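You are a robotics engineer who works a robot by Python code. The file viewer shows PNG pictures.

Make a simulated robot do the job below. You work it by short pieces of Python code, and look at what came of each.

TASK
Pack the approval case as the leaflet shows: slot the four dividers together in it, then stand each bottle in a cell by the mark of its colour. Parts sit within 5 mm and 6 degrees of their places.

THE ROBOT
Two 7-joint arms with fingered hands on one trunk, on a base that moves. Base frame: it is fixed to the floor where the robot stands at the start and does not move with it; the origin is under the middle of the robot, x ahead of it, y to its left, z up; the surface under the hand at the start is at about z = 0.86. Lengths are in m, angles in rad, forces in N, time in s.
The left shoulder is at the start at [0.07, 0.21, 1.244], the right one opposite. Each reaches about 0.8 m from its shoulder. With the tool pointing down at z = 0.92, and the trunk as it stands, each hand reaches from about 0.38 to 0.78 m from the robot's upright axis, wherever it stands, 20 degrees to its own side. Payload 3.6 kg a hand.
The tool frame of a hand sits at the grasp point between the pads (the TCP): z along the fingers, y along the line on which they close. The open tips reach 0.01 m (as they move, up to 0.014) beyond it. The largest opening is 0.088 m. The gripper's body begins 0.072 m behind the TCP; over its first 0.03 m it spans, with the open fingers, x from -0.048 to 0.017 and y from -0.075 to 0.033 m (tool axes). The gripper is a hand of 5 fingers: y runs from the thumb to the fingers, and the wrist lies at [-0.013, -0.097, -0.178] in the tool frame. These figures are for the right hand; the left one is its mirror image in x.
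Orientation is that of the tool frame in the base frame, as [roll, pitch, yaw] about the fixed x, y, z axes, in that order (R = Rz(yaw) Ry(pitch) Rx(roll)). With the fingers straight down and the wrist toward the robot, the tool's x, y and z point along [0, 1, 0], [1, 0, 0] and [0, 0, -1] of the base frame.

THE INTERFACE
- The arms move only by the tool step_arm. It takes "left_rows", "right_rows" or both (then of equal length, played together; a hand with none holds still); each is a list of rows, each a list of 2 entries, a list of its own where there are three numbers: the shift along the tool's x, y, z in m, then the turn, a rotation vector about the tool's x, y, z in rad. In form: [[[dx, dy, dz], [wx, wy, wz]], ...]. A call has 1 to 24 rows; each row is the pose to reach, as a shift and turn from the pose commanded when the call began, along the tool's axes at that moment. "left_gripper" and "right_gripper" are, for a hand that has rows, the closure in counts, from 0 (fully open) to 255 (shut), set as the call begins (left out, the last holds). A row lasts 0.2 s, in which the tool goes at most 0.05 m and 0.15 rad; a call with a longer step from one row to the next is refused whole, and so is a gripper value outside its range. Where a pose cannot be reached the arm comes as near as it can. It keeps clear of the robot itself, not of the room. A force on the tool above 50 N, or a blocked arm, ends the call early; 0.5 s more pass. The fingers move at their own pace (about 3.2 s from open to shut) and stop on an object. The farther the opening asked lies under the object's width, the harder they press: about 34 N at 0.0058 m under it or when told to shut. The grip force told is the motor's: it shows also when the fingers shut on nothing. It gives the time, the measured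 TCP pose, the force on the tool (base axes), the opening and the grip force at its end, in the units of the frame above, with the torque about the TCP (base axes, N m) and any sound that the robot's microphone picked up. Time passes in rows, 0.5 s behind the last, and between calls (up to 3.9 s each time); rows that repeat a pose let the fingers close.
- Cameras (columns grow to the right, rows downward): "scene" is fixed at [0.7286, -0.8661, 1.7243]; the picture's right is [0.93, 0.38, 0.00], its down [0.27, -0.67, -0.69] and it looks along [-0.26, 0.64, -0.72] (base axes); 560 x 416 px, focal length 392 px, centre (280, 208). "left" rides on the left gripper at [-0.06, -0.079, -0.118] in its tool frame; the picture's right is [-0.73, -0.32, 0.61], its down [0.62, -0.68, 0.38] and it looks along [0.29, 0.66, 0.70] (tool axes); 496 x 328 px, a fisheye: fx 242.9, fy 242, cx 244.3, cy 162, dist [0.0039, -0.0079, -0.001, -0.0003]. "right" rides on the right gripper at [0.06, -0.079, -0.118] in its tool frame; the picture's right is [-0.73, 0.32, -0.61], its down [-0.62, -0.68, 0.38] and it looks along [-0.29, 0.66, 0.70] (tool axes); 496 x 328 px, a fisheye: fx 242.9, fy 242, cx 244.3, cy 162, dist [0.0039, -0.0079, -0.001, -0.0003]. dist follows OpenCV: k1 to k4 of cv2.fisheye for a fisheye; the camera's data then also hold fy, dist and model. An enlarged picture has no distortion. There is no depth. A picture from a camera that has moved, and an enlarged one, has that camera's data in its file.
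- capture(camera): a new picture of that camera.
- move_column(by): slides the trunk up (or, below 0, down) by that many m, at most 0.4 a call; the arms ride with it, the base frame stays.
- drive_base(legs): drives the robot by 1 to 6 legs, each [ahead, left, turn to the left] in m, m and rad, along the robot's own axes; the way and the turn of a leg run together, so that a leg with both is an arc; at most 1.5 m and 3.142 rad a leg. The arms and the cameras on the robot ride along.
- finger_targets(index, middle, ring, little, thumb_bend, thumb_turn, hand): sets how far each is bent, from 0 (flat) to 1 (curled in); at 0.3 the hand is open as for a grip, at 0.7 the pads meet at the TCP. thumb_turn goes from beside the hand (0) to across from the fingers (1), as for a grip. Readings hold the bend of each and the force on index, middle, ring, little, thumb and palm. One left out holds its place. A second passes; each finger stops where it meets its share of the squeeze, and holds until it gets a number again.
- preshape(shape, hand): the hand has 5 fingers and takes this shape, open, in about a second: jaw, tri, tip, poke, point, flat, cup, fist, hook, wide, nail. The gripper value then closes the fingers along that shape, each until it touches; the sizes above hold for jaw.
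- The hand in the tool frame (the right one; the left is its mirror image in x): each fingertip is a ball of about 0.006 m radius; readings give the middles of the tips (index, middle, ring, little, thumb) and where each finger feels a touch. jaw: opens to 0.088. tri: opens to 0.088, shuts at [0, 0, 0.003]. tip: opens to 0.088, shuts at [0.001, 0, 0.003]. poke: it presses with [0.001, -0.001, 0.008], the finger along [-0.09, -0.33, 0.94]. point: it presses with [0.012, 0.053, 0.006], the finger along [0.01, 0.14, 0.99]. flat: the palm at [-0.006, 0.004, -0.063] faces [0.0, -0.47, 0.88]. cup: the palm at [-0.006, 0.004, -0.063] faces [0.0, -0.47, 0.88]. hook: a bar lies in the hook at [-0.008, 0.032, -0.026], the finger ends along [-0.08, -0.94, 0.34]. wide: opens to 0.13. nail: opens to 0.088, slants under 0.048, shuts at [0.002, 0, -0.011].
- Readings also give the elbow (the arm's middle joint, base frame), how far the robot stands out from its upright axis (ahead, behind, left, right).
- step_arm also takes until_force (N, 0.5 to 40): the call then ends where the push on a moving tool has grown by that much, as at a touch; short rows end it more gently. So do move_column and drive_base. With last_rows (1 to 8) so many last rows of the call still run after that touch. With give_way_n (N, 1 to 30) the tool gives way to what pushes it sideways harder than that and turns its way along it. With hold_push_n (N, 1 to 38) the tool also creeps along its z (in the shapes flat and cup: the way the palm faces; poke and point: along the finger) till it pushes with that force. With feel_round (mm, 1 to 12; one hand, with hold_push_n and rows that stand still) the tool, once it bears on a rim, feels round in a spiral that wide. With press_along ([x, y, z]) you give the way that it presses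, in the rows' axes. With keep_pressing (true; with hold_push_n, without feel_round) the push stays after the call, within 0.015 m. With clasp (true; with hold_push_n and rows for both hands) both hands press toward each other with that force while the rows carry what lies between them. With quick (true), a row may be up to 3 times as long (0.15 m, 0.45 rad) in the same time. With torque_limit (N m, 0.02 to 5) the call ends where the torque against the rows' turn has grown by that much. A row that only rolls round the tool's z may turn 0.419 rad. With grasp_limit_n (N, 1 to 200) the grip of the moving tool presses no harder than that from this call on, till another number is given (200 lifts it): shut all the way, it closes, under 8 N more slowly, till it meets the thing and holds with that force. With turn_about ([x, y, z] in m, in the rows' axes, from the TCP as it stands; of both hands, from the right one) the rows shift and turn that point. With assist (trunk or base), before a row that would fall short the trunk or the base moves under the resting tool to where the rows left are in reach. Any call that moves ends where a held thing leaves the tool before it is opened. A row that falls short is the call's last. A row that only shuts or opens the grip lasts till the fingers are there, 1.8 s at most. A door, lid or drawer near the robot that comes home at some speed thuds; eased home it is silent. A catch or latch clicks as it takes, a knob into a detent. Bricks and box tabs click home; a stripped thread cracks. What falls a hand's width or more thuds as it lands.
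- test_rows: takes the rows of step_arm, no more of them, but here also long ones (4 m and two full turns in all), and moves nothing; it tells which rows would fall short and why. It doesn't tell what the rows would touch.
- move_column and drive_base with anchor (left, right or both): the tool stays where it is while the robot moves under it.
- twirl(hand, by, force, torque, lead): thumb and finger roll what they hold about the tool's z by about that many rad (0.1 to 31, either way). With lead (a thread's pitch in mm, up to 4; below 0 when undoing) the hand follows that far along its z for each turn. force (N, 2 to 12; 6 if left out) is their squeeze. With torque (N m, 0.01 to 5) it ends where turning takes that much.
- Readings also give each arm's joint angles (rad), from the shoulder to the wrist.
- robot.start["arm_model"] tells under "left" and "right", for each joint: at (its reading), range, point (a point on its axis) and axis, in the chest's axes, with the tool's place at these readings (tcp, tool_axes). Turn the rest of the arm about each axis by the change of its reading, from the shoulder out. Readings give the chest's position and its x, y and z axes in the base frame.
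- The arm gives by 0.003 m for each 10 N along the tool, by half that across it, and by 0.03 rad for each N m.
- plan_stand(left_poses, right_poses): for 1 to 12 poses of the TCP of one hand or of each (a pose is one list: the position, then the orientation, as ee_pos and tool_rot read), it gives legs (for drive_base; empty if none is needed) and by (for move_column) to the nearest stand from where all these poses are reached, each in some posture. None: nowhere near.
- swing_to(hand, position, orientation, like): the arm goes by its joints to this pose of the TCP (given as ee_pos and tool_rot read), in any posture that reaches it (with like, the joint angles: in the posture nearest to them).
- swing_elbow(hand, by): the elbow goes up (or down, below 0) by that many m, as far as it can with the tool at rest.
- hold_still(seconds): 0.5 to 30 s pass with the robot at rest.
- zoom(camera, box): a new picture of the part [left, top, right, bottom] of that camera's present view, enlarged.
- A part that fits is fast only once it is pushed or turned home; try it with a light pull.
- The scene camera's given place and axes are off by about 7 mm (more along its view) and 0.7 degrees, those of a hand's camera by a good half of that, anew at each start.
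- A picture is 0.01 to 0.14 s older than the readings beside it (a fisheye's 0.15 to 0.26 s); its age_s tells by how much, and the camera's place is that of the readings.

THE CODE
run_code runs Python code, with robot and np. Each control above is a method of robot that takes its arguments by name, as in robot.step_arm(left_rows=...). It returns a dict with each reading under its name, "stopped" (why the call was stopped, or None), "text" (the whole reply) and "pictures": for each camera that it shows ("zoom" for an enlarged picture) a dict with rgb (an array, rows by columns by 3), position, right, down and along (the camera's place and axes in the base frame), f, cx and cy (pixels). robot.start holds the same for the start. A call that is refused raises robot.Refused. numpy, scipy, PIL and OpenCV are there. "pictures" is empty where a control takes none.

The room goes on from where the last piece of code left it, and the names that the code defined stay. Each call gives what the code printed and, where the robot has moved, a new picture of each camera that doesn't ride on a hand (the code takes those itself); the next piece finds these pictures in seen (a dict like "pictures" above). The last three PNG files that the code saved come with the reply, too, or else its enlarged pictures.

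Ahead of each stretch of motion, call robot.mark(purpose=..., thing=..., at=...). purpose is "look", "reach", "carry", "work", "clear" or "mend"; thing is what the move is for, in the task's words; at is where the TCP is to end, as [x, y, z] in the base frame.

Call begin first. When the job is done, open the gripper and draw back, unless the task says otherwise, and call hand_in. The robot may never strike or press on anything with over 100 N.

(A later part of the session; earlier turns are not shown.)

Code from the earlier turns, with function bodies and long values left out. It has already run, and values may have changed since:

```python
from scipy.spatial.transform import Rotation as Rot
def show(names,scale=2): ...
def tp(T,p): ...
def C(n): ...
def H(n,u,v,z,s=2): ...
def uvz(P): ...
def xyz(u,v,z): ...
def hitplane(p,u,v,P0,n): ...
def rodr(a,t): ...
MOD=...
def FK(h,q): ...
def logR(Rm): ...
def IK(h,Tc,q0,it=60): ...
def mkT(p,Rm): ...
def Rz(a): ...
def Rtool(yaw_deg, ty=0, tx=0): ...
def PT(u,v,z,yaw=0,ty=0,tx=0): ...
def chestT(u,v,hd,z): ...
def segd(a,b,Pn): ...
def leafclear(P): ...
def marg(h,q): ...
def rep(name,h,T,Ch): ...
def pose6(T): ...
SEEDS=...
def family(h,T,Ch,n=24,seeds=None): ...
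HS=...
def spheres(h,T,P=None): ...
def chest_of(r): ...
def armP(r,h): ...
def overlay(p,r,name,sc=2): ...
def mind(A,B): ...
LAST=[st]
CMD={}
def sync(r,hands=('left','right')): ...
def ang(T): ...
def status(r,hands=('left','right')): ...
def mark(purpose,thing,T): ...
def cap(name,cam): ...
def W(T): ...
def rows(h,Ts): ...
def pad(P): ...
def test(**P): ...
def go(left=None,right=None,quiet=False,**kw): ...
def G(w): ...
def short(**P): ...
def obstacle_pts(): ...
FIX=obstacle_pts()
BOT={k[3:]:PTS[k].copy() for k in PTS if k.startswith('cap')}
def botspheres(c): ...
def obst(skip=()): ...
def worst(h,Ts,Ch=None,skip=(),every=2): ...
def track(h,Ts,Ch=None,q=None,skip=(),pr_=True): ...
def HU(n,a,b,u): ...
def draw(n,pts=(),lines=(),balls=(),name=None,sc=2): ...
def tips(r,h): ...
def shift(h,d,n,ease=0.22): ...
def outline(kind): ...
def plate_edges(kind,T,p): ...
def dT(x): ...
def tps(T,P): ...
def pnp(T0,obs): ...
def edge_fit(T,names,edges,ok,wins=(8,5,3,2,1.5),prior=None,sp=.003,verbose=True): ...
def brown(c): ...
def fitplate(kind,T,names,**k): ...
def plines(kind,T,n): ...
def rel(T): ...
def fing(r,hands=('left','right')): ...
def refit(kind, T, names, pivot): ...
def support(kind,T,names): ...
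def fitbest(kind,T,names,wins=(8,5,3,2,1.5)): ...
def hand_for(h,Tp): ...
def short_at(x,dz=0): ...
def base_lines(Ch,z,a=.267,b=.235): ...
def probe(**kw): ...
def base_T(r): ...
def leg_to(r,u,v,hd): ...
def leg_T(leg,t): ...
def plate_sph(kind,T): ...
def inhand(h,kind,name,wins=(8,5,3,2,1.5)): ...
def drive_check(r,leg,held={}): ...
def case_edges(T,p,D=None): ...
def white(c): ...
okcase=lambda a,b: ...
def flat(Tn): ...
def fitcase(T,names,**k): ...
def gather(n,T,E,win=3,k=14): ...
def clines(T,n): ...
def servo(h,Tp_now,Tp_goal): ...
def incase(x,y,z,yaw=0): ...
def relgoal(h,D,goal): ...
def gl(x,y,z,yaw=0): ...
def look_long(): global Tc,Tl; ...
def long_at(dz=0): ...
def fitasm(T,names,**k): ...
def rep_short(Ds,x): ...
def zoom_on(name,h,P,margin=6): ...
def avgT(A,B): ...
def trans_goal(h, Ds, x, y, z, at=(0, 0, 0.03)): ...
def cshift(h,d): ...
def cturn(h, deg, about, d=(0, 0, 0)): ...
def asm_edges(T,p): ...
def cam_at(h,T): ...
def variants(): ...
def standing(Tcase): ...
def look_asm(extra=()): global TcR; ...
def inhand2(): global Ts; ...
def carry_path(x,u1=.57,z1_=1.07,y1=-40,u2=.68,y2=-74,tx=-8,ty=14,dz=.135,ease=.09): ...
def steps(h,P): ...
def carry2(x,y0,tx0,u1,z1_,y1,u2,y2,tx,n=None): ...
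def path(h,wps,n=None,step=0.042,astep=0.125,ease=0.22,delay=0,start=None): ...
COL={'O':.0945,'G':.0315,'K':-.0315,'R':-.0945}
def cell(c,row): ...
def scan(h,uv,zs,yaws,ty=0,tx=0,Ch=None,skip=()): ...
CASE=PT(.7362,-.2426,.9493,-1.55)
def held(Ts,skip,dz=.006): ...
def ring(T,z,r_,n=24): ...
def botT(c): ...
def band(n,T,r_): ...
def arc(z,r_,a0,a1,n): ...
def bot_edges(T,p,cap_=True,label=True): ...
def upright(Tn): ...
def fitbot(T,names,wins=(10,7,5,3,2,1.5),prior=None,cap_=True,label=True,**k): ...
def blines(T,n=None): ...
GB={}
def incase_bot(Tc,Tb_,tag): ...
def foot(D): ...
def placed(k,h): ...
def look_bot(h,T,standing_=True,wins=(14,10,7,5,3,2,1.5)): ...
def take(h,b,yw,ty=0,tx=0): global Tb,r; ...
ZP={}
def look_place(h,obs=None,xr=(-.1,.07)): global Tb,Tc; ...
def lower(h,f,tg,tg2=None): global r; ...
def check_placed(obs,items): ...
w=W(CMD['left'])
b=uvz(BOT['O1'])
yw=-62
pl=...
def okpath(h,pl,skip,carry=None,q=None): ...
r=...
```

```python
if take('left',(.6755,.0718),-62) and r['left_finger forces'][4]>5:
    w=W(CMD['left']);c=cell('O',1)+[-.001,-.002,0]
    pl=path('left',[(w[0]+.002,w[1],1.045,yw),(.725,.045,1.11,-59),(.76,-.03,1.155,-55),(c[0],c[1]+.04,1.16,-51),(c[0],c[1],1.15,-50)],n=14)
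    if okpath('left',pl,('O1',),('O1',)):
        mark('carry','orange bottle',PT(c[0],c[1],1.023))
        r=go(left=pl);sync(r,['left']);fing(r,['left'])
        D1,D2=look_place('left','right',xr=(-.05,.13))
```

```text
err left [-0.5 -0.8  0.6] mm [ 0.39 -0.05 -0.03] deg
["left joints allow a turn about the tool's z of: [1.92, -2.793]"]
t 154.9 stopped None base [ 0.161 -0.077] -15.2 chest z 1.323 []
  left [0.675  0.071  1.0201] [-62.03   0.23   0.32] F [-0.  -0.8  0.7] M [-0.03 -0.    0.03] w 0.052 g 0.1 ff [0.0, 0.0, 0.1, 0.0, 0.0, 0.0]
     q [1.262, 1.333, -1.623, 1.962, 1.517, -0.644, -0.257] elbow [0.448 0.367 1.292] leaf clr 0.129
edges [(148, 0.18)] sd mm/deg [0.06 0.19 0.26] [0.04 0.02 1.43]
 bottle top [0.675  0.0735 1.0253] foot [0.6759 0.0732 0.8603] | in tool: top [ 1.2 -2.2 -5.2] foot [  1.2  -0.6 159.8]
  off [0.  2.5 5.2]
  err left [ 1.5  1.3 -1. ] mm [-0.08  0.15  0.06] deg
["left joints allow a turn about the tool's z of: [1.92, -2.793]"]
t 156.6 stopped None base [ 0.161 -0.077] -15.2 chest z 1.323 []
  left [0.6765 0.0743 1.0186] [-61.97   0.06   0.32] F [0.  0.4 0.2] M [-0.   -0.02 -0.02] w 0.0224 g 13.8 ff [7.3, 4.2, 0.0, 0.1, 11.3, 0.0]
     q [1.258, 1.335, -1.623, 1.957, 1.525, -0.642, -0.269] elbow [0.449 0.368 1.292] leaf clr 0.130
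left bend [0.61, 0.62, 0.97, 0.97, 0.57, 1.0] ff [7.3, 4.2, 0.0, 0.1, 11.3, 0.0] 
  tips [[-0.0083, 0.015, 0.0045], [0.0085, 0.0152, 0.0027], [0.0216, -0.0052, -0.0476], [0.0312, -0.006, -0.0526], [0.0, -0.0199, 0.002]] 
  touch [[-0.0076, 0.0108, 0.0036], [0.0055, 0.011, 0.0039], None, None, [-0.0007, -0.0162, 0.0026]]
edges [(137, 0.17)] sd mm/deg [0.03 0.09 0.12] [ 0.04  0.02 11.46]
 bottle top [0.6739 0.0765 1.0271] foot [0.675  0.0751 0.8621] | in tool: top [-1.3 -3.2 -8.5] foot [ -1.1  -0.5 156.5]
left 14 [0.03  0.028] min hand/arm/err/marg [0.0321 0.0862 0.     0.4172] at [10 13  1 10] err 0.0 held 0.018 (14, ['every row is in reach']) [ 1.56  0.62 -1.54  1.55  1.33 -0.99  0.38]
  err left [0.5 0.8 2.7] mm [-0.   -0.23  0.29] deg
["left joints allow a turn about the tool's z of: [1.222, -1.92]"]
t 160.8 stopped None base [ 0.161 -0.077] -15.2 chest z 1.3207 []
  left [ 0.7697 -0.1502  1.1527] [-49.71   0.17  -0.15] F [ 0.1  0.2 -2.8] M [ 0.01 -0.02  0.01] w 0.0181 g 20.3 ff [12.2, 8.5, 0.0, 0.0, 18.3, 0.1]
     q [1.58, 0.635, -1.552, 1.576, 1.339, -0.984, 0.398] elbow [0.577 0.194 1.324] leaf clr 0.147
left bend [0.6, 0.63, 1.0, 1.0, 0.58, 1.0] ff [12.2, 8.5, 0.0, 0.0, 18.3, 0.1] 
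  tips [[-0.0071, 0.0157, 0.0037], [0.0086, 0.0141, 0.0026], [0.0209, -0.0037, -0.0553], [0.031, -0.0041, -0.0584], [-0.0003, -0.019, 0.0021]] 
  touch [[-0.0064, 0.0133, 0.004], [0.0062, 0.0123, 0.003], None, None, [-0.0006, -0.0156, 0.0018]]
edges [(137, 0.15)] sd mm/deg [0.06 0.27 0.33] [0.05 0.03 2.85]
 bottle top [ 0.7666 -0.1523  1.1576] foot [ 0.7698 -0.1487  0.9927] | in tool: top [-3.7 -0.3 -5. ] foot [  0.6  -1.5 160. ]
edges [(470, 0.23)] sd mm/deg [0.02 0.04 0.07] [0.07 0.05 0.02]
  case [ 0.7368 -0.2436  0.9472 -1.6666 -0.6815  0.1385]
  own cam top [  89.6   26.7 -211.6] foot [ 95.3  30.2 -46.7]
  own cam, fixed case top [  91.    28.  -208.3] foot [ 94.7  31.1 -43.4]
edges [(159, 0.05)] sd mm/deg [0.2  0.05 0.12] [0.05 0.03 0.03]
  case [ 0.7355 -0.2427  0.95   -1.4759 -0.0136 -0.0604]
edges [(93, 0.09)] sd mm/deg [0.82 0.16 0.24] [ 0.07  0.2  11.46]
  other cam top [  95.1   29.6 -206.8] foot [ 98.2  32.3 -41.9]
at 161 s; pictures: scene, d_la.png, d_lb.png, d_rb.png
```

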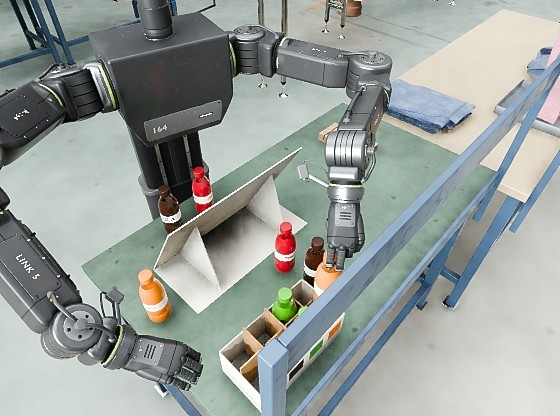

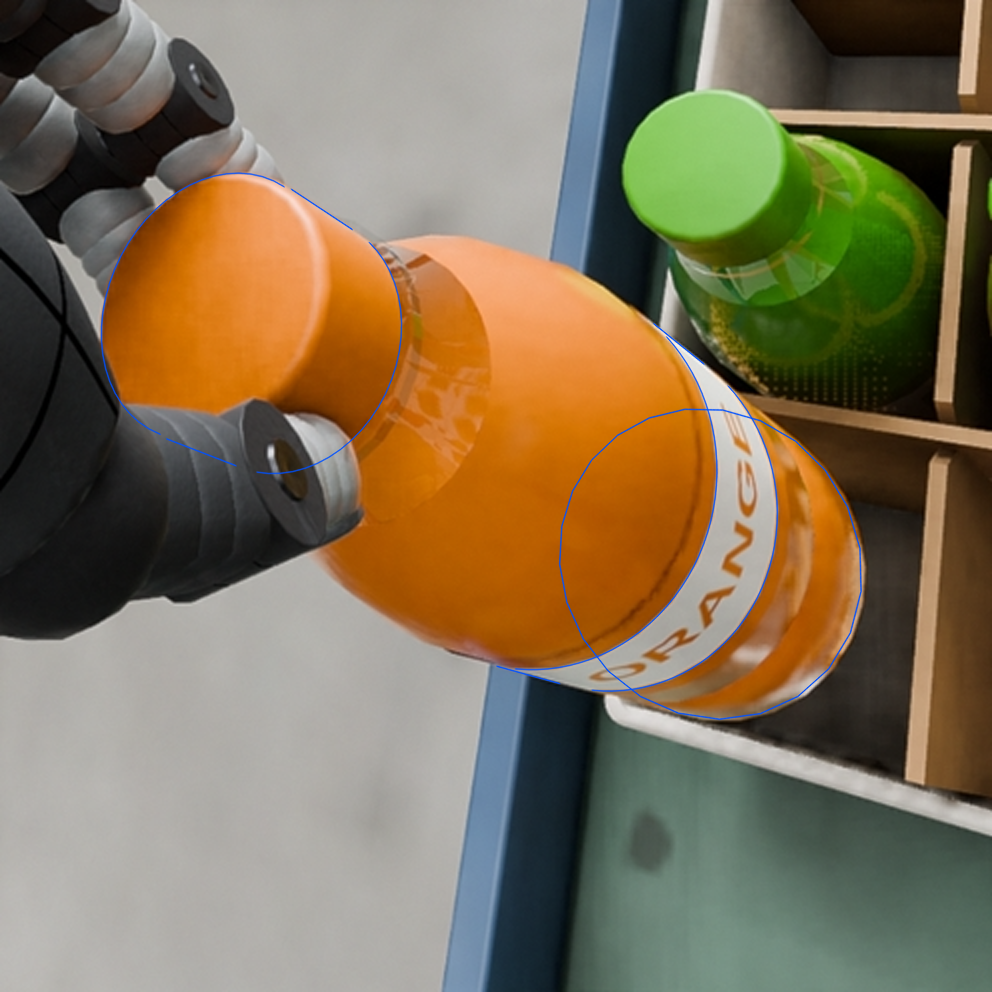

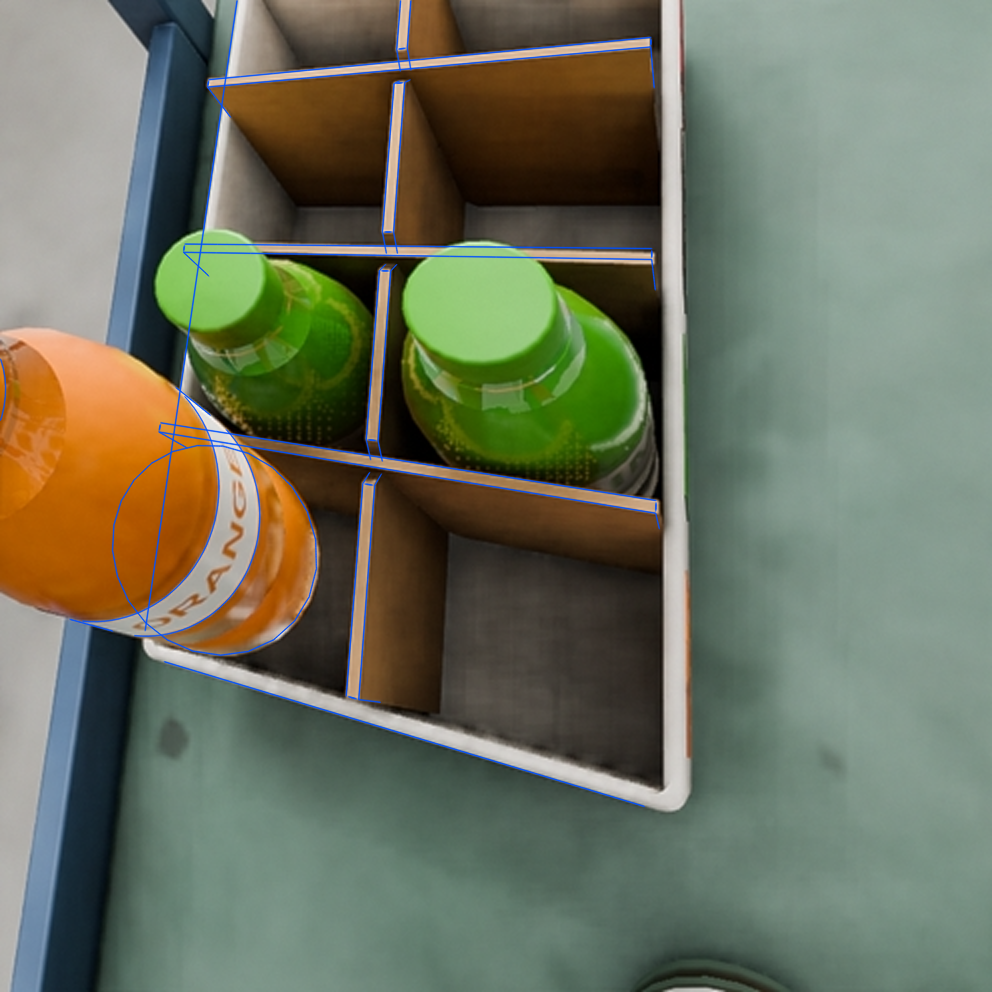

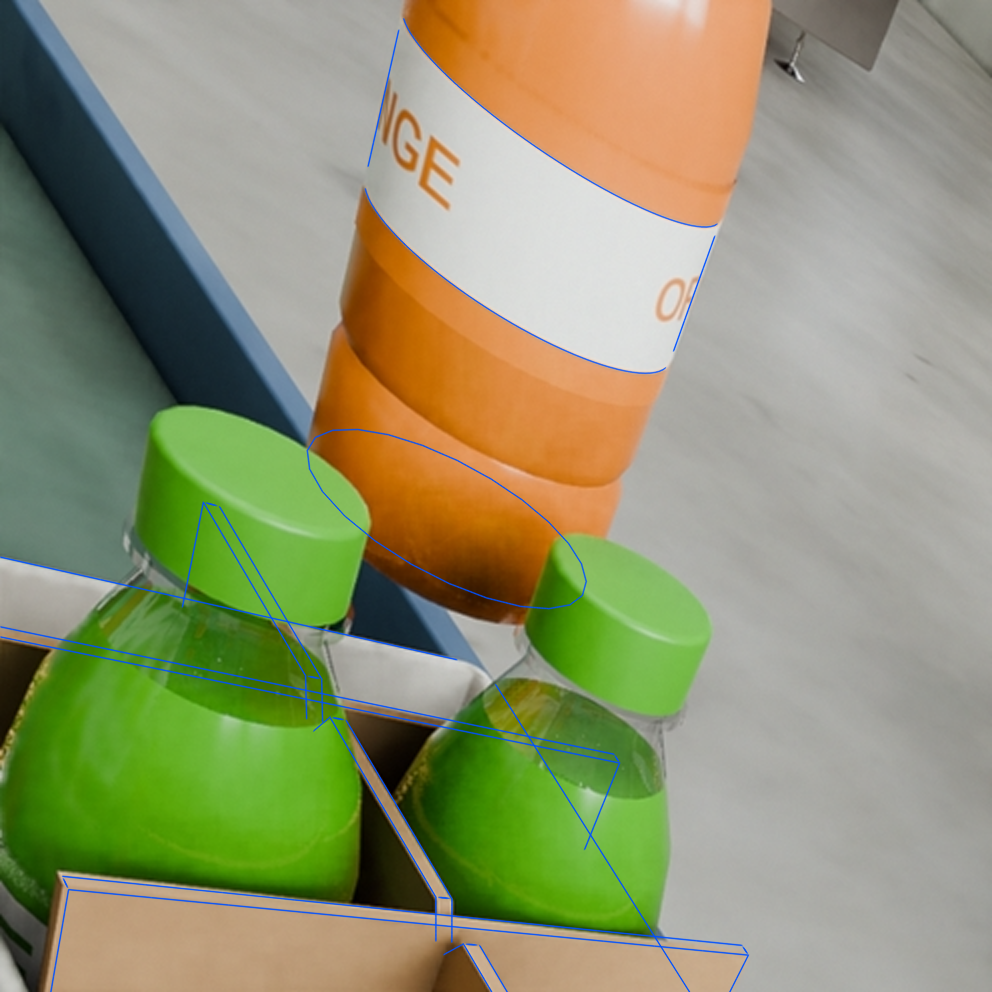

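```python
def lower(h,f,tg,lean=(0,0)):
    # f: foot in the case frame; lean: top minus foot (x,y) to be taken out on the way
    global r
    f=np.array(f);tg=np.array(tg);ax=np.r_[lean,-.165];ax/=np.linalg.norm(ax);rv=np.cross(ax,[0,0,-1.])
    zs=[z for z in (-.038,-.028,-.016,0,.015,.03,.045,.06,.072,.080,.084,.087,.090) if z>f[2]+.004];pl=[]
    for i,z in enumerate(zs):
        k=.7 if i==0 else 1
        M=mkT(np.r_[f[:2]+(tg-f[:2])*k,z],Rot.from_rotvec(rv*min(1,(i+1)/3)).as_matrix())@mkT(-f,np.eye(3));pl.append(CASE@M@np.linalg.inv(CASE)@CMD[h])
    z0=CMD[h][2,3];r=go(**{h:pl},until_force=2.5);sync(r,[h]);dep=f[2]+z0-CMD[h][2,3]
    print('foot depth %.4f'%dep,'tcp in case',(tp(np.linalg.inv(CASE),CMD[h][:3,3])*1000).round(1),'above pick %.4f'%(CMD[h][2,3]-ZP[h]))
    s=h[0];cap(s+'aw',h);zoom_on(s+'a',h,np.concatenate(blines(CMD[h]@GB[h])),20);show([s+'a']);return dep
lower('left',(.0953,.0317,-.043),(.0943,.032),lean=(-.003,-.0027))
```

```text
err left [ 0.2 -1.   4.7] mm [ 0.    0.05 -0.11] deg
["left joints allow a turn about the tool's z of: [1.222, -2.094]", "stopped in row 13 (left hand): the force on the tool changed by as much as was asked; the commanded pose now lies on the row's line, as far along as the tool got"]
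t 166.9 stopped stopped in row 13 (left hand): the force on the tool changed by as much as was asked; the commanded pose now lies on the row's line, as far along as the tool got base [ 0.161 -0.077] -15.2 chest z 1.321 []
  left [ 0.7728 -0.1494  1.0244] [-49.83  -1.26  -0.26] F [-0.   0.3 -1.7] M [-0.01  0.02  0.  ] w 0.0183 g 20.1 ff [13.7, 7.8, 0.1, 0.0, 18.9, 0.1]
     q [1.351, 0.606, -1.616, 1.473, 1.187, -0.757, 0.393] elbow [0.574 0.185 1.26 ] leaf clr 0.106
foot depth 0.0853 tcp in case [ 94.1  34.1 -75.1] above pick 0.0058
at 167 s; pictures: scene, v0_la.png
```

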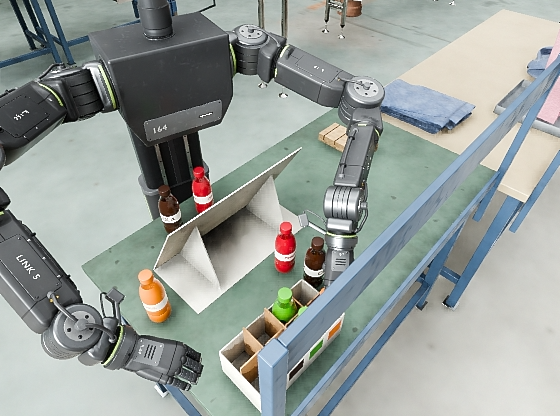

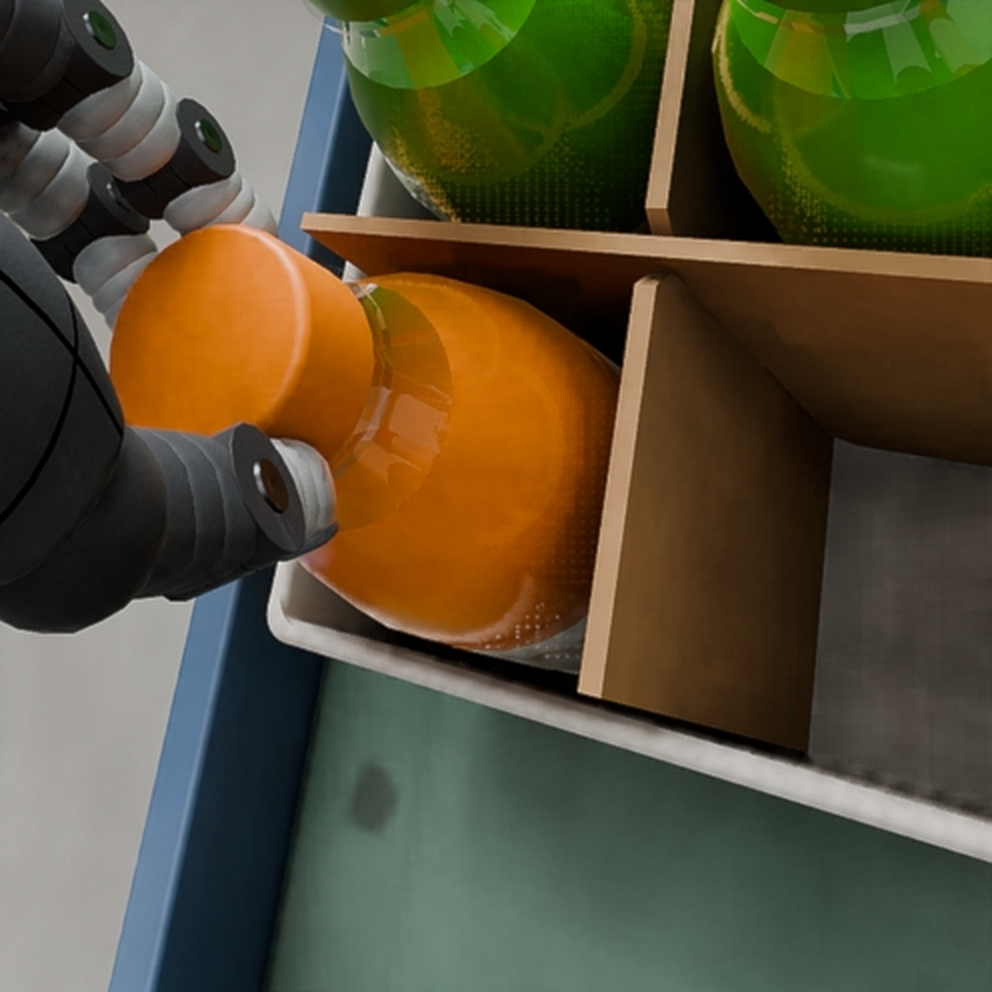

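```python
placed('O1','left')
HS0=HS.copy()
HS=np.r_[HS0,[[.007,.043,-.022,.010],[-.007,.045,-.022,.010],[.007,.032,.001,.007],[-.007,.032,.001,.007],[0,-.033,.001,.007],[0,-.036,-.02,.011],[.009,.03,-.05,.012],[-.008,.032,-.05,.012]]]
b=uvz(BOT['O2'])
for ty in (0,10):
    print('ty',ty);scan('right',b,(1.02,1.06,1.09),(15,30,45,60,80),ty=ty,skip=('O2',))
    print(' cell');scan('right',cell('O',-1),(1.024,1.15,1.21),(0,20,40,60),ty=ty,skip=('O2',))
print(FIX[np.argsort(np.linalg.norm(FIX[:,:3]-BOT['O2']-[0,0,.04],axis=1))[:3]])
```

```text
ty 0
  yaw 15 m0.05 h0.037 a0.114 j4 |    none           |    none          
  yaw 30 m0.13 h0.032 a0.120 j4 | m0.07 h0.026 a0.140 j4 | m0.04 h0.026 a0.159 j4
  yaw 45 m0.21 h0.025 a0.124 j4 | m0.16 h0.021 a0.143 j4 | m0.13 h0.017 a0.162 j4
  yaw 60 m0.30 h0.020 a0.125 j4 | m0.25 h0.013 a0.144 j4 | m0.23 h0.011 a0.163 j4
  yaw 80 m0.42 h0.014 a0.122 j4 | m0.37 h0.010 a0.142 j4 | m0.35 h0.008 a0.160 j4
 cell
  yaw 0 m0.47 h0.006 a0.090 j3 | m0.47 h0.100 a0.184 j3 | m0.47 h0.093 a0.205 j3
  yaw 20 m0.62 h0.007 a0.085 j2 | m0.60 h0.100 a0.181 j6 | m0.58 h0.094 a0.195 j6
  yaw 40 m0.68 h0.015 a0.073 j2 | m0.66 h0.095 a0.161 j6 | m0.66 h0.093 a0.176 j6
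  yaw 60 m0.66 h0.015 a0.079 j2 | m0.66 h0.095 a0.132 j2 | m0.60 h0.092 a0.150 j6
ty 10
  yaw 15 m0.14 h0.047 a0.126 j4 | m0.08 h0.042 a0.145 j4 | m0.05 h0.040 a0.162 j4
  yaw 30 m0.23 h0.040 a0.130 j4 | m0.18 h0.034 a0.148 j4 | m0.15 h0.029 a0.165 j4
  yaw 45 m0.33 h0.033 a0.131 j4 | m0.28 h0.025 a0.149 j4 | m0.25 h0.020 a0.166 j4
  yaw 60 m0.42 h0.026 a0.129 j4 | m0.37 h0.015 a0.147 j4 | m0.35 h0.013 a0.164 j4
  yaw 80 m0.48 h0.016 a0.122 j6 | m0.41 h0.009 a0.141 j6 | m0.37 h0.009 a0.159 j6
 cell
  yaw 0 m0.58 h0.005 a0.080 j3 | m0.57 h0.100 a0.180 j3 | m0.56 h0.093 a0.203 j3
  yaw 20 m0.70 h0.004 a0.073 j2 | m0.67 h0.099 a0.170 j3 | m0.65 h0.092 a0.184 j6
  yaw 40 m0.69 h0.008 a0.068 j2 | m0.69 h0.093 a0.141 j6 | m0.66 h0.089 a0.156 j3
  yaw 60 m0.60 h0.007 a0.085 j2 | m0.55 h0.089 a0.106 j5 | m0.46 h0.087 a0.124 j6
[[ 0.3023 -0.4626  1.0724  0.002 ]
 [ 0.2929 -0.4589  1.0549  0.002 ]
 [ 0.3117 -0.4662  1.0899  0.002 ]]
at 167 s; pictures: none, as the robot has not moved
```

```python
w=W(CMD['left']);k=uvz(BOT['K1'])
pl=path('left',[(w[0],w[1],1.05,-50,-1),(w[0]-.025,w[1]+.025,1.088,-55),(k[0]+.02,k[1]-.015,1.088,-68),(k[0],k[1]+.002,1.065,-72)])
okpath('left',pl,('O1','K1'))
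pr=path('right',[(.58,-.435,1.08,35,8,-6),(b[0]+.025,b[1]-.012,1.075,35,8,-1),(b[0]+.002,b[1]-.002,1.06,35,8,0)])
if okpath('right',pr,('O2',)):
    mark('clear','orange bottle',pl[-1])
    r=go(left=[CMD['left']]*2,left_gripper=G(.052));print(r['left_width'])
    if max(r['left_finger forces'])<1:
        r=go(left=pl);sync(r,['left'])
        check_placed('right',[('G',1),('G',-1),('O',1)])
        mark('reach','second orange bottle',PT(b[0],b[1],1.019))
        r=robot.preshape(shape='tri',hand='right');status(r,['right'])
        r=go(right=pr,right_gripper=G(.052));sync(r,['right']);fing(r,['right'])
        Tb=look_bot('right',botT(BOT['O2']))
```

```text
left 7 [0.037 0.098] min hand/arm/err/marg [0.021  0.0776 0.     0.5314] at [0 0 6 6] err 0.0 held 1 (7, ['every row is in reach']) [ 1.39  1.05 -1.61  1.98  1.46 -0.79 -0.08]
right 8 [0.04  0.037] min hand/arm/err/marg [0.0326 0.1506 0.     0.    ] at [7 7 2 0] err 0.005 held 1 (8, ['every row is in reach']) [ 2.2   1.46 -2.57  2.3  -1.53  0.61  3.  ]
at 167 s; pictures: scene
```

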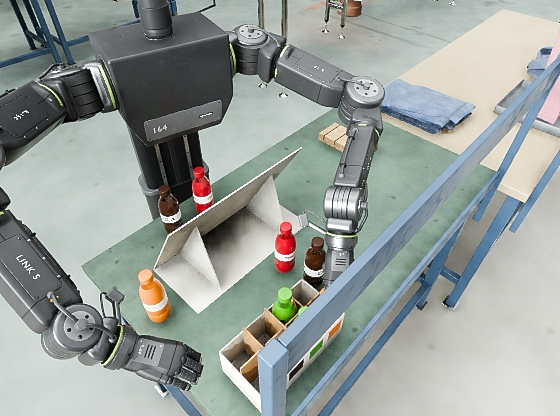

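```python
print(LAST[0]['right_joint angles'],uvz(np.array(LAST[0]['right_elbow'])),MOD['right']['rng'].T)
print(robot.start['arm_model']['right']['at'])
o,q=track('right',pr,skip=('O2',))
print(np.round(SEEDS,2))
Ch=chest_of(LAST[0])
for nm,T in (('now',CMD['right']),('pick',PT(b[0],b[1],1.02,35,8)),('place',PT(*cell('O',-1)[:2],1.024,42,8))):
    print(nm)
    for q_,P in sorted(family('right',T,Ch,n=24),key=lambda a:a[1][3,2])[::2]: print('  ',q_.round(2),uvz(P[3]).round(2),'m %.2f'%marg('right',q_))
```

```text
[1.906, 0.71, -2.576, 1.34, 0.215, 0.522, 1.632] [ 0.3564 -0.5394  1.3766] [[-1.1519 -0.4014 -2.5656  0.0349 -2.8623 -1.4137 -3.002 ]
 [ 2.9671  2.5656  2.5656  2.5133  2.8623  1.4137  3.002 ]]
[-1.15454, 1.04859, 1.65771, 2.19999, 1.59663, -1.41215, 0.10908]
0 [  0.68  -0.45   1.06  34.88   7.97 -11.32] hand 0.119 arm 0.210 e 0.000 m 0.00 [ 0.35 -0.55  1.38] [ 1.9  0.7 -2.6  1.4  0.1  0.5  1.7]
1 [ 0.65 -0.45  1.07 34.94  7.98 -9.48] hand 0.148 arm 0.204 e 0.000 m 0.00 [ 0.32 -0.56  1.39] [ 2.   0.8 -2.6  1.5 -0.1  0.4  1.9]
2 [ 0.61 -0.44  1.08 34.99  8.   -7.35] hand 0.136 arm 0.192 e 0.000 m 0.00 [ 0.28 -0.58  1.39] [ 2.1  1.  -2.6  1.7 -0.4  0.4  2.1]
3 [ 0.57 -0.43  1.08 35.    8.   -5.3 ] hand 0.126 arm 0.181 e 0.000 m 0.01 [ 0.25 -0.59  1.38] [ 2.1  1.1 -2.6  1.9 -0.8  0.4  2.4]
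4 [ 0.53 -0.42  1.08 35.    8.   -3.42] hand 0.092 arm 0.169 e 0.000 m 0.03 [ 0.21 -0.6   1.37] [ 2.2  1.2 -2.5  2.  -1.1  0.5  2.7]
5 [ 0.49 -0.4   1.08 35.    8.   -1.66] hand 0.058 arm 0.159 e 0.000 m 0.00 [ 0.18 -0.6   1.35] [ 2.2  1.3 -2.6  2.2 -1.4  0.6  2.9]
6 [ 0.46 -0.39  1.07 35.    8.   -0.35] hand 0.037 arm 0.153 e 0.002 m 0.00 [ 0.16 -0.61  1.34] [ 2.2  1.4 -2.6  2.3 -1.5  0.6  3. ]
7 [ 0.45 -0.39  1.06 35.    8.    0.  ] hand 0.033 arm 0.151 e 0.005 m 0.00 [ 0.15 -0.6   1.33] [ 2.2  1.5 -2.6  2.3 -1.5  0.6  3. ]
[[ 1.5   0.6  -1.5   1.4   1.2  -1.    1.  ]
 [ 0.8   0.8  -1.    1.2   1.   -1.    0.5 ]
 [ 1.    1.7  -1.7   1.6   1.5  -0.3   0.  ]
 [ 0.2   1.9  -1.9   1.8   1.57  0.7   0.2 ]]
now
   [ 0.68  0.48 -0.18  1.33  1.19 -1.4  -0.68] [ 0.33 -0.48  1.13] m 0.02
   [ 0.71  0.57 -0.33  1.33  1.32 -1.3  -0.64] [ 0.32 -0.5   1.14] m 0.12
   [ 0.76  0.66 -0.48  1.33  1.43 -1.2  -0.62] [ 0.31 -0.52  1.16] m 0.21
   [ 0.82  0.74 -0.64  1.33  1.55 -1.1  -0.61] [ 0.31 -0.53  1.18] m 0.31
   [ 0.9   0.8  -0.81  1.33  1.66 -1.02 -0.62] [ 0.31 -0.55  1.19] m 0.40
   [ 0.99  0.85 -0.98  1.33  1.76 -0.94 -0.63] [ 0.31 -0.55  1.21] m 0.48
   [ 1.09  0.88 -1.15  1.33  1.87 -0.86 -0.66] [ 0.31 -0.56  1.23] m 0.55
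   [ 1.19  0.91 -1.32  1.33  1.98 -0.79 -0.69] [ 0.31 -0.57  1.25] m 0.62
   [ 1.29  0.92 -1.48  1.33  2.1  -0.73 -0.73] [ 0.31 -0.57  1.27] m 0.68
   [ 1.39  0.92 -1.65  1.33  2.22 -0.68 -0.79] [ 0.32 -0.57  1.28] m 0.64
   [ 1.49  0.91 -1.8   1.33  2.35 -0.63 -0.86] [ 0.32 -0.57  1.3 ] m 0.51
   [ 1.58  0.89 -1.95  1.33  2.49 -0.59 -0.93] [ 0.33 -0.57  1.31] m 0.37
   [ 1.66  0.87 -2.09  1.33  2.64 -0.56 -1.03] [ 0.33 -0.56  1.33] m 0.22
   [ 1.73  0.84 -2.21  1.33  2.8  -0.54 -1.13] [ 0.34 -0.56  1.34] m 0.07
pick
   [-0.14  0.8   0.05  2.27  1.22 -1.37 -0.31] [ 0.12 -0.51  1.11] m 0.04
   [-0.15  0.95 -0.03  2.27  1.27 -1.22 -0.25] [ 0.11 -0.54  1.14] m 0.19
   [-0.13  1.1  -0.12  2.27  1.31 -1.08 -0.21] [ 0.12 -0.56  1.18] m 0.24
   [-0.07  1.23 -0.25  2.27  1.35 -0.94 -0.17] [ 0.12 -0.58  1.21] m 0.24
   [ 0.04  1.32 -0.4   2.27  1.37 -0.84 -0.14] [ 0.13 -0.59  1.24] m 0.24
   [ 0.18  1.38 -0.57  2.27  1.39 -0.77 -0.12] [ 0.14 -0.6   1.25] m 0.24
   [ 0.33  1.41 -0.74  2.27  1.4  -0.73 -0.11] [ 0.14 -0.6   1.26] m 0.24
   [ 0.49  1.43 -0.92  2.27  1.4  -0.7  -0.1 ] [ 0.14 -0.6   1.27] m 0.24
   [ 0.66  1.45 -1.09  2.27  1.41 -0.67 -0.09] [ 0.15 -0.6   1.28] m 0.24
   [ 0.82  1.46 -1.27  2.27  1.41 -0.65 -0.09] [ 0.15 -0.6   1.29] m 0.24
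   [ 0.99  1.46 -1.44  2.27  1.42 -0.63 -0.08] [ 0.15 -0.6   1.29] m 0.24
   [ 1.15  1.46 -1.61  2.27  1.42 -0.61 -0.08] [ 0.15 -0.6   1.29] m 0.24
   [ 1.31  1.46 -1.79  2.27  1.42 -0.59 -0.07] [ 0.16 -0.6   1.3 ] m 0.24
   [ 1.48  1.45 -1.96  2.27  1.43 -0.57 -0.07] [ 0.16 -0.61  1.3 ] m 0.24
   [ 1.64  1.44 -2.13  2.27  1.43 -0.55 -0.06] [ 0.16 -0.61  1.31] m 0.24
   [ 1.8   1.42 -2.31  2.27  1.44 -0.52 -0.05] [ 0.17 -0.61  1.32] m 0.24
   [ 1.96  1.4  -2.48  2.27  1.45 -0.48 -0.04] [ 0.17 -0.61  1.33] m 0.08
place
   [ 0.75 -0.   -0.62  1.35  0.75 -1.38 -0.25] [ 0.4  -0.34  1.11] m 0.04
   [ 0.81  0.08 -0.76  1.35  0.86 -1.3  -0.17] [ 0.4  -0.36  1.13] m 0.12
   [ 0.89  0.15 -0.91  1.35  0.97 -1.21 -0.1 ] [ 0.41 -0.38  1.14] m 0.21
   [ 0.98  0.21 -1.06  1.35  1.08 -1.11 -0.04] [ 0.42 -0.4   1.16] m 0.30
   [ 1.08  0.25 -1.21  1.35  1.18 -1.02  0.01] [ 0.43 -0.42  1.19] m 0.40
   [ 1.18  0.28 -1.37  1.35  1.29 -0.92  0.06] [ 0.43 -0.42  1.21] m 0.50
   [ 1.28  0.29 -1.53  1.35  1.39 -0.82  0.09] [ 0.44 -0.43  1.23] m 0.60
   [ 1.38  0.29 -1.68  1.35  1.5  -0.72  0.11] [ 0.45 -0.43  1.26] m 0.69
   [ 1.48  0.27 -1.83  1.35  1.62 -0.61  0.11] [ 0.45 -0.43  1.29] m 0.67
   [ 1.57  0.24 -1.98  1.35  1.76 -0.52  0.09] [ 0.46 -0.42  1.31] m 0.59
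   [ 1.65  0.2  -2.1   1.35  1.91 -0.43  0.04] [ 0.46 -0.41  1.33] m 0.46
   [ 1.71  0.16 -2.21  1.35  2.08 -0.36 -0.05] [ 0.47 -0.4   1.35] m 0.36
   [ 1.76  0.12 -2.3   1.35  2.25 -0.31 -0.15] [ 0.47 -0.39  1.36] m 0.27
   [ 1.79  0.09 -2.36  1.35  2.44 -0.27 -0.28] [ 0.47 -0.38  1.37] m 0.20
   [ 1.82  0.06 -2.42  1.35  2.62 -0.25 -0.42] [ 0.47 -0.37  1.38] m 0.15
   [ 1.84  0.03 -2.46  1.35  2.8  -0.23 -0.56] [ 0.47 -0.37  1.38] m 0.06
at 167 s; pictures: none, as the robot has not moved
```

```python
def swing_sim(h,T,q1,skip=(),n=13):
    Ch=chest_of(LAST[0]);q0=np.array(LAST[0][h+'_joint angles']);q1,e,P=IK(h,np.linalg.inv(Ch)@T,q1);O=obst(skip);print('end',q1.round(2),round(e,4))
    for t in np.linspace(0,1,n):
        q=q0+(q1-q0)*t;p,Rm,P,A=FK(h,q);Tt=Ch@mkT(p,Rm);P=tps(Ch,P);S=spheres(h,Tt,P)
        print('  %.2f'%t,W(Tt).round(3),'hand %.3f arm %.3f'%(mind(S[:len(HS)],O),mind(S[len(HS):],O)),uvz(P[3]).round(2))
    return q1
TS=PT(b[0]+.008,b[1]-.012,1.075,35,8,0)
for q1 in ([1.15,1.46,-1.61,2.27,1.42,-.7,-.08],[1.48,1.45,-1.96,2.27,1.43,-.65,-.07]): qS=swing_sim('right',TS,q1)
```

```text
end [ 1.25  1.51 -1.51  2.29  1.61 -0.76 -0.14] 0.0001
  0.00 [  0.687  -0.448   1.061  35.018   7.982 -12.017] hand 0.110 arm 0.211 [ 0.36 -0.54  1.38]
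  0.08 [  0.69   -0.434   1.057  32.881   8.225 -17.666] hand 0.108 arm 0.193 [ 0.35 -0.55  1.36]
  0.17 [  0.689  -0.425   1.055  29.798   8.378 -21.536] hand 0.110 arm 0.177 [ 0.33 -0.56  1.35]
  0.25 [  0.684  -0.422   1.054  26.282   8.508 -23.62 ] hand 0.108 arm 0.160 [ 0.32 -0.57  1.34]
  0.33 [  0.676  -0.421   1.052  22.837   8.578 -24.039] hand 0.095 arm 0.147 [ 0.3  -0.58  1.33]
  0.42 [  0.662  -0.422   1.051  19.922   8.523 -23.018] hand 0.085 arm 0.139 [ 0.28 -0.59  1.32]
  0.50 [  0.644  -0.423   1.05   17.923   8.315 -20.852] hand 0.077 arm 0.132 [ 0.26 -0.59  1.31]
  0.58 [  0.622  -0.423   1.049  17.138   7.985 -17.861] hand 0.073 arm 0.129 [ 0.24 -0.6   1.3 ]
  0.67 [  0.596  -0.421   1.05   17.76    7.618 -14.356] hand 0.074 arm 0.130 [ 0.22 -0.6   1.3 ]
  0.75 [  0.566  -0.417   1.053  19.883   7.328 -10.611] hand 0.074 arm 0.133 [ 0.2 -0.6  1.3]
  0.83 [ 0.533 -0.411  1.059 23.514  7.231 -6.855] hand 0.050 arm 0.140 [ 0.18 -0.61  1.3 ]
  0.92 [ 0.498 -0.404  1.066 28.588  7.429 -3.273] hand 0.037 arm 0.150 [ 0.16 -0.61  1.3 ]
  1.00 [ 0.46  -0.396  1.075 34.999  8.002 -0.005] hand 0.041 arm 0.161 [ 0.14 -0.6   1.31]
end [ 1.59  1.51 -1.86  2.29  1.62 -0.73 -0.14] 0.0001
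  0.00 [  0.687  -0.448   1.061  35.018   7.982 -12.017] hand 0.110 arm 0.211 [ 0.36 -0.54  1.38]
  0.08 [  0.689  -0.442   1.062  32.539   7.206 -17.16 ] hand 0.109 arm 0.199 [ 0.34 -0.55  1.37]
  0.17 [  0.688  -0.44    1.062  29.268   6.476 -20.651] hand 0.112 arm 0.187 [ 0.33 -0.56  1.36]
  0.25 [  0.683  -0.441   1.063  25.694   5.868 -22.499] hand 0.118 arm 0.175 [ 0.31 -0.57  1.35]
  0.33 [  0.674  -0.443   1.062  22.292   5.371 -22.801] hand 0.110 arm 0.164 [ 0.3  -0.58  1.34]
  0.42 [  0.66   -0.445   1.06   19.488   4.951 -21.737] hand 0.100 arm 0.155 [ 0.28 -0.59  1.34]
  0.50 [  0.642  -0.445   1.059  17.639   4.602 -19.554] hand 0.092 arm 0.148 [ 0.26 -0.59  1.33]
  0.58 [  0.62   -0.443   1.057  17.01    4.371 -16.546] hand 0.088 arm 0.144 [ 0.24 -0.6   1.33]
  0.67 [  0.594  -0.438   1.056  17.769   4.348 -13.025] hand 0.086 arm 0.142 [ 0.22 -0.6   1.32]
  0.75 [ 0.564 -0.431  1.058 19.987  4.641 -9.313] hand 0.081 arm 0.143 [ 0.2  -0.6   1.32]
  0.83 [ 0.532 -0.421  1.061 23.651  5.335 -5.721] hand 0.057 arm 0.146 [ 0.18 -0.61  1.32]
  0.92 [ 0.497 -0.409  1.067 28.689  6.465 -2.536] hand 0.040 arm 0.153 [ 0.16 -0.61  1.31]
  1.00 [ 0.46  -0.396  1.075 35.001  7.998 -0.011] hand 0.041 arm 0.161 [ 0.14 -0.6   1.31]
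at 167 s; pictures: none, as the robot has not moved
```

```python
TS=PT(b[0]+.006,b[1]-.010,1.08,35,8,0)
mark('clear','orange bottle',pl[-1])
r=go(left=[CMD['left']]*2,left_gripper=G(.052));print(r['left_width'])
if max(r['left_finger forces'])<1:
    r=go(left=pl);sync(r,['left'])
    check_placed('right',[('G',1),('G',-1),('O',1)])
    mark('reach','second orange bottle',PT(b[0],b[1],1.019))
    r=robot.swing_to(hand='right',position=[float(a) for a in TS[:3,3]],orientation=[float(a) for a in Rot.from_matrix(TS[:3,:3]).as_euler('xyz')],like=[1.25,1.51,-1.51,2.29,1.61,-0.76,-0.14])
    status(r);sync(r,['right'])
    Tb=look_bot('right',botT(BOT['O2']));show(['raw'])
```

```text
err left [-1.6  0.2 -1. ] mm [0. 0. 0.] deg
["left joints allow a turn about the tool's z of: [1.222, -2.094]"]
t 168.6 stopped None base [ 0.161 -0.077] -15.2 chest z 1.321 []
  left [ 0.7712 -0.1492  1.0234] [-49.83  -1.26  -0.26] F [-0.6  1.   0.7] M [ 0.01 -0.01  0.  ] w 0.0525 g 0.1 ff [0.1, 0.0, 0.1, 0.0, 0.1, 0.1]
     q [1.349, 0.604, -1.614, 1.47, 1.187, -0.756, 0.391] elbow [0.574 0.185 1.26 ] leaf clr 0.106
0.0525
  err left [-0.4  1.   0.3] mm [0.01 0.06 0.06] deg
["left joints allow a turn about the tool's z of: [1.745, -2.967]"]
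t 171.4 stopped None base [ 0.161 -0.077] -15.2 chest z 1.3229 []
  left [ 0.6647 -0.0456  1.0653] [-71.94  -0.06   0.03] F [0.  0.4 0.1] M [ 0.02 -0.    0.02] w 0.0525 g 0.0 ff [0.0, 0.0, 0.1, 0.1, 0.1, 0.1]
     q [1.379, 1.065, -1.59, 1.99, 1.459, -0.792, -0.086] elbow [0.51  0.309 1.288] leaf clr 0.131
edges [(153, 0.03)] sd mm/deg [0.23 0.06 0.14] [0.06 0.04 0.03]
case [ 0.7354 -0.2427  0.95   -1.4951 -0.021  -0.0807]
  G1 top [ 29.   29.2 -80.7] foot [29.2 29.  84.3]
  G-1 top [ 31.8 -32.1 -80.9] foot [ 36.5 -34.1  84. ]
  O1 top [ 93.7  32.1 -80.9] foot [95.8 36.3 84.1]
t 174.2 stopped None base [ 0.161 -0.077] -15.2 chest z 1.3212 []
  left [ 0.6657 -0.0468  1.0656] [-71.94   0.     0.03] F [0.1 0.1 0.6] M [ 0.01  0.04 -0.01] w 0.0525 g 0.1 ff [0.0, 0.0, 0.0, 0.0, 0.1, 0.1]
     q [1.388, 1.059, -1.602, 1.984, 1.463, -0.787, -0.087] elbow [0.514 0.307 1.288] leaf clr 0.129
  right [ 0.4572 -0.3952  1.0797] [34.86  8.14  0.03] F [-0.4 -0.3  0.6] M [-0.01  0.04  0.  ] w 0.0239 g 0.1 ff [0.0, 0.1, 0.0, 0.1, 0.0, 0.0]
     q [1.229, 1.518, -1.477, 2.313, 1.6, -0.766, -0.117] elbow [ 0.138 -0.603  1.307] leaf clr 0.166
edges [(152, 0.23)] sd mm/deg [0.1  0.19 0.46] [0.03 0.02 4.01]
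 bottle top [ 0.4512 -0.3818  1.0272] foot [ 0.4523 -0.3818  0.8622] | in tool: top [ 6.9  2.8 54. ] foot [-17.1   3.7 217.3]
at 174 s; pictures: scene, d_rc.png, d_ra.png, v0_raw.png
```

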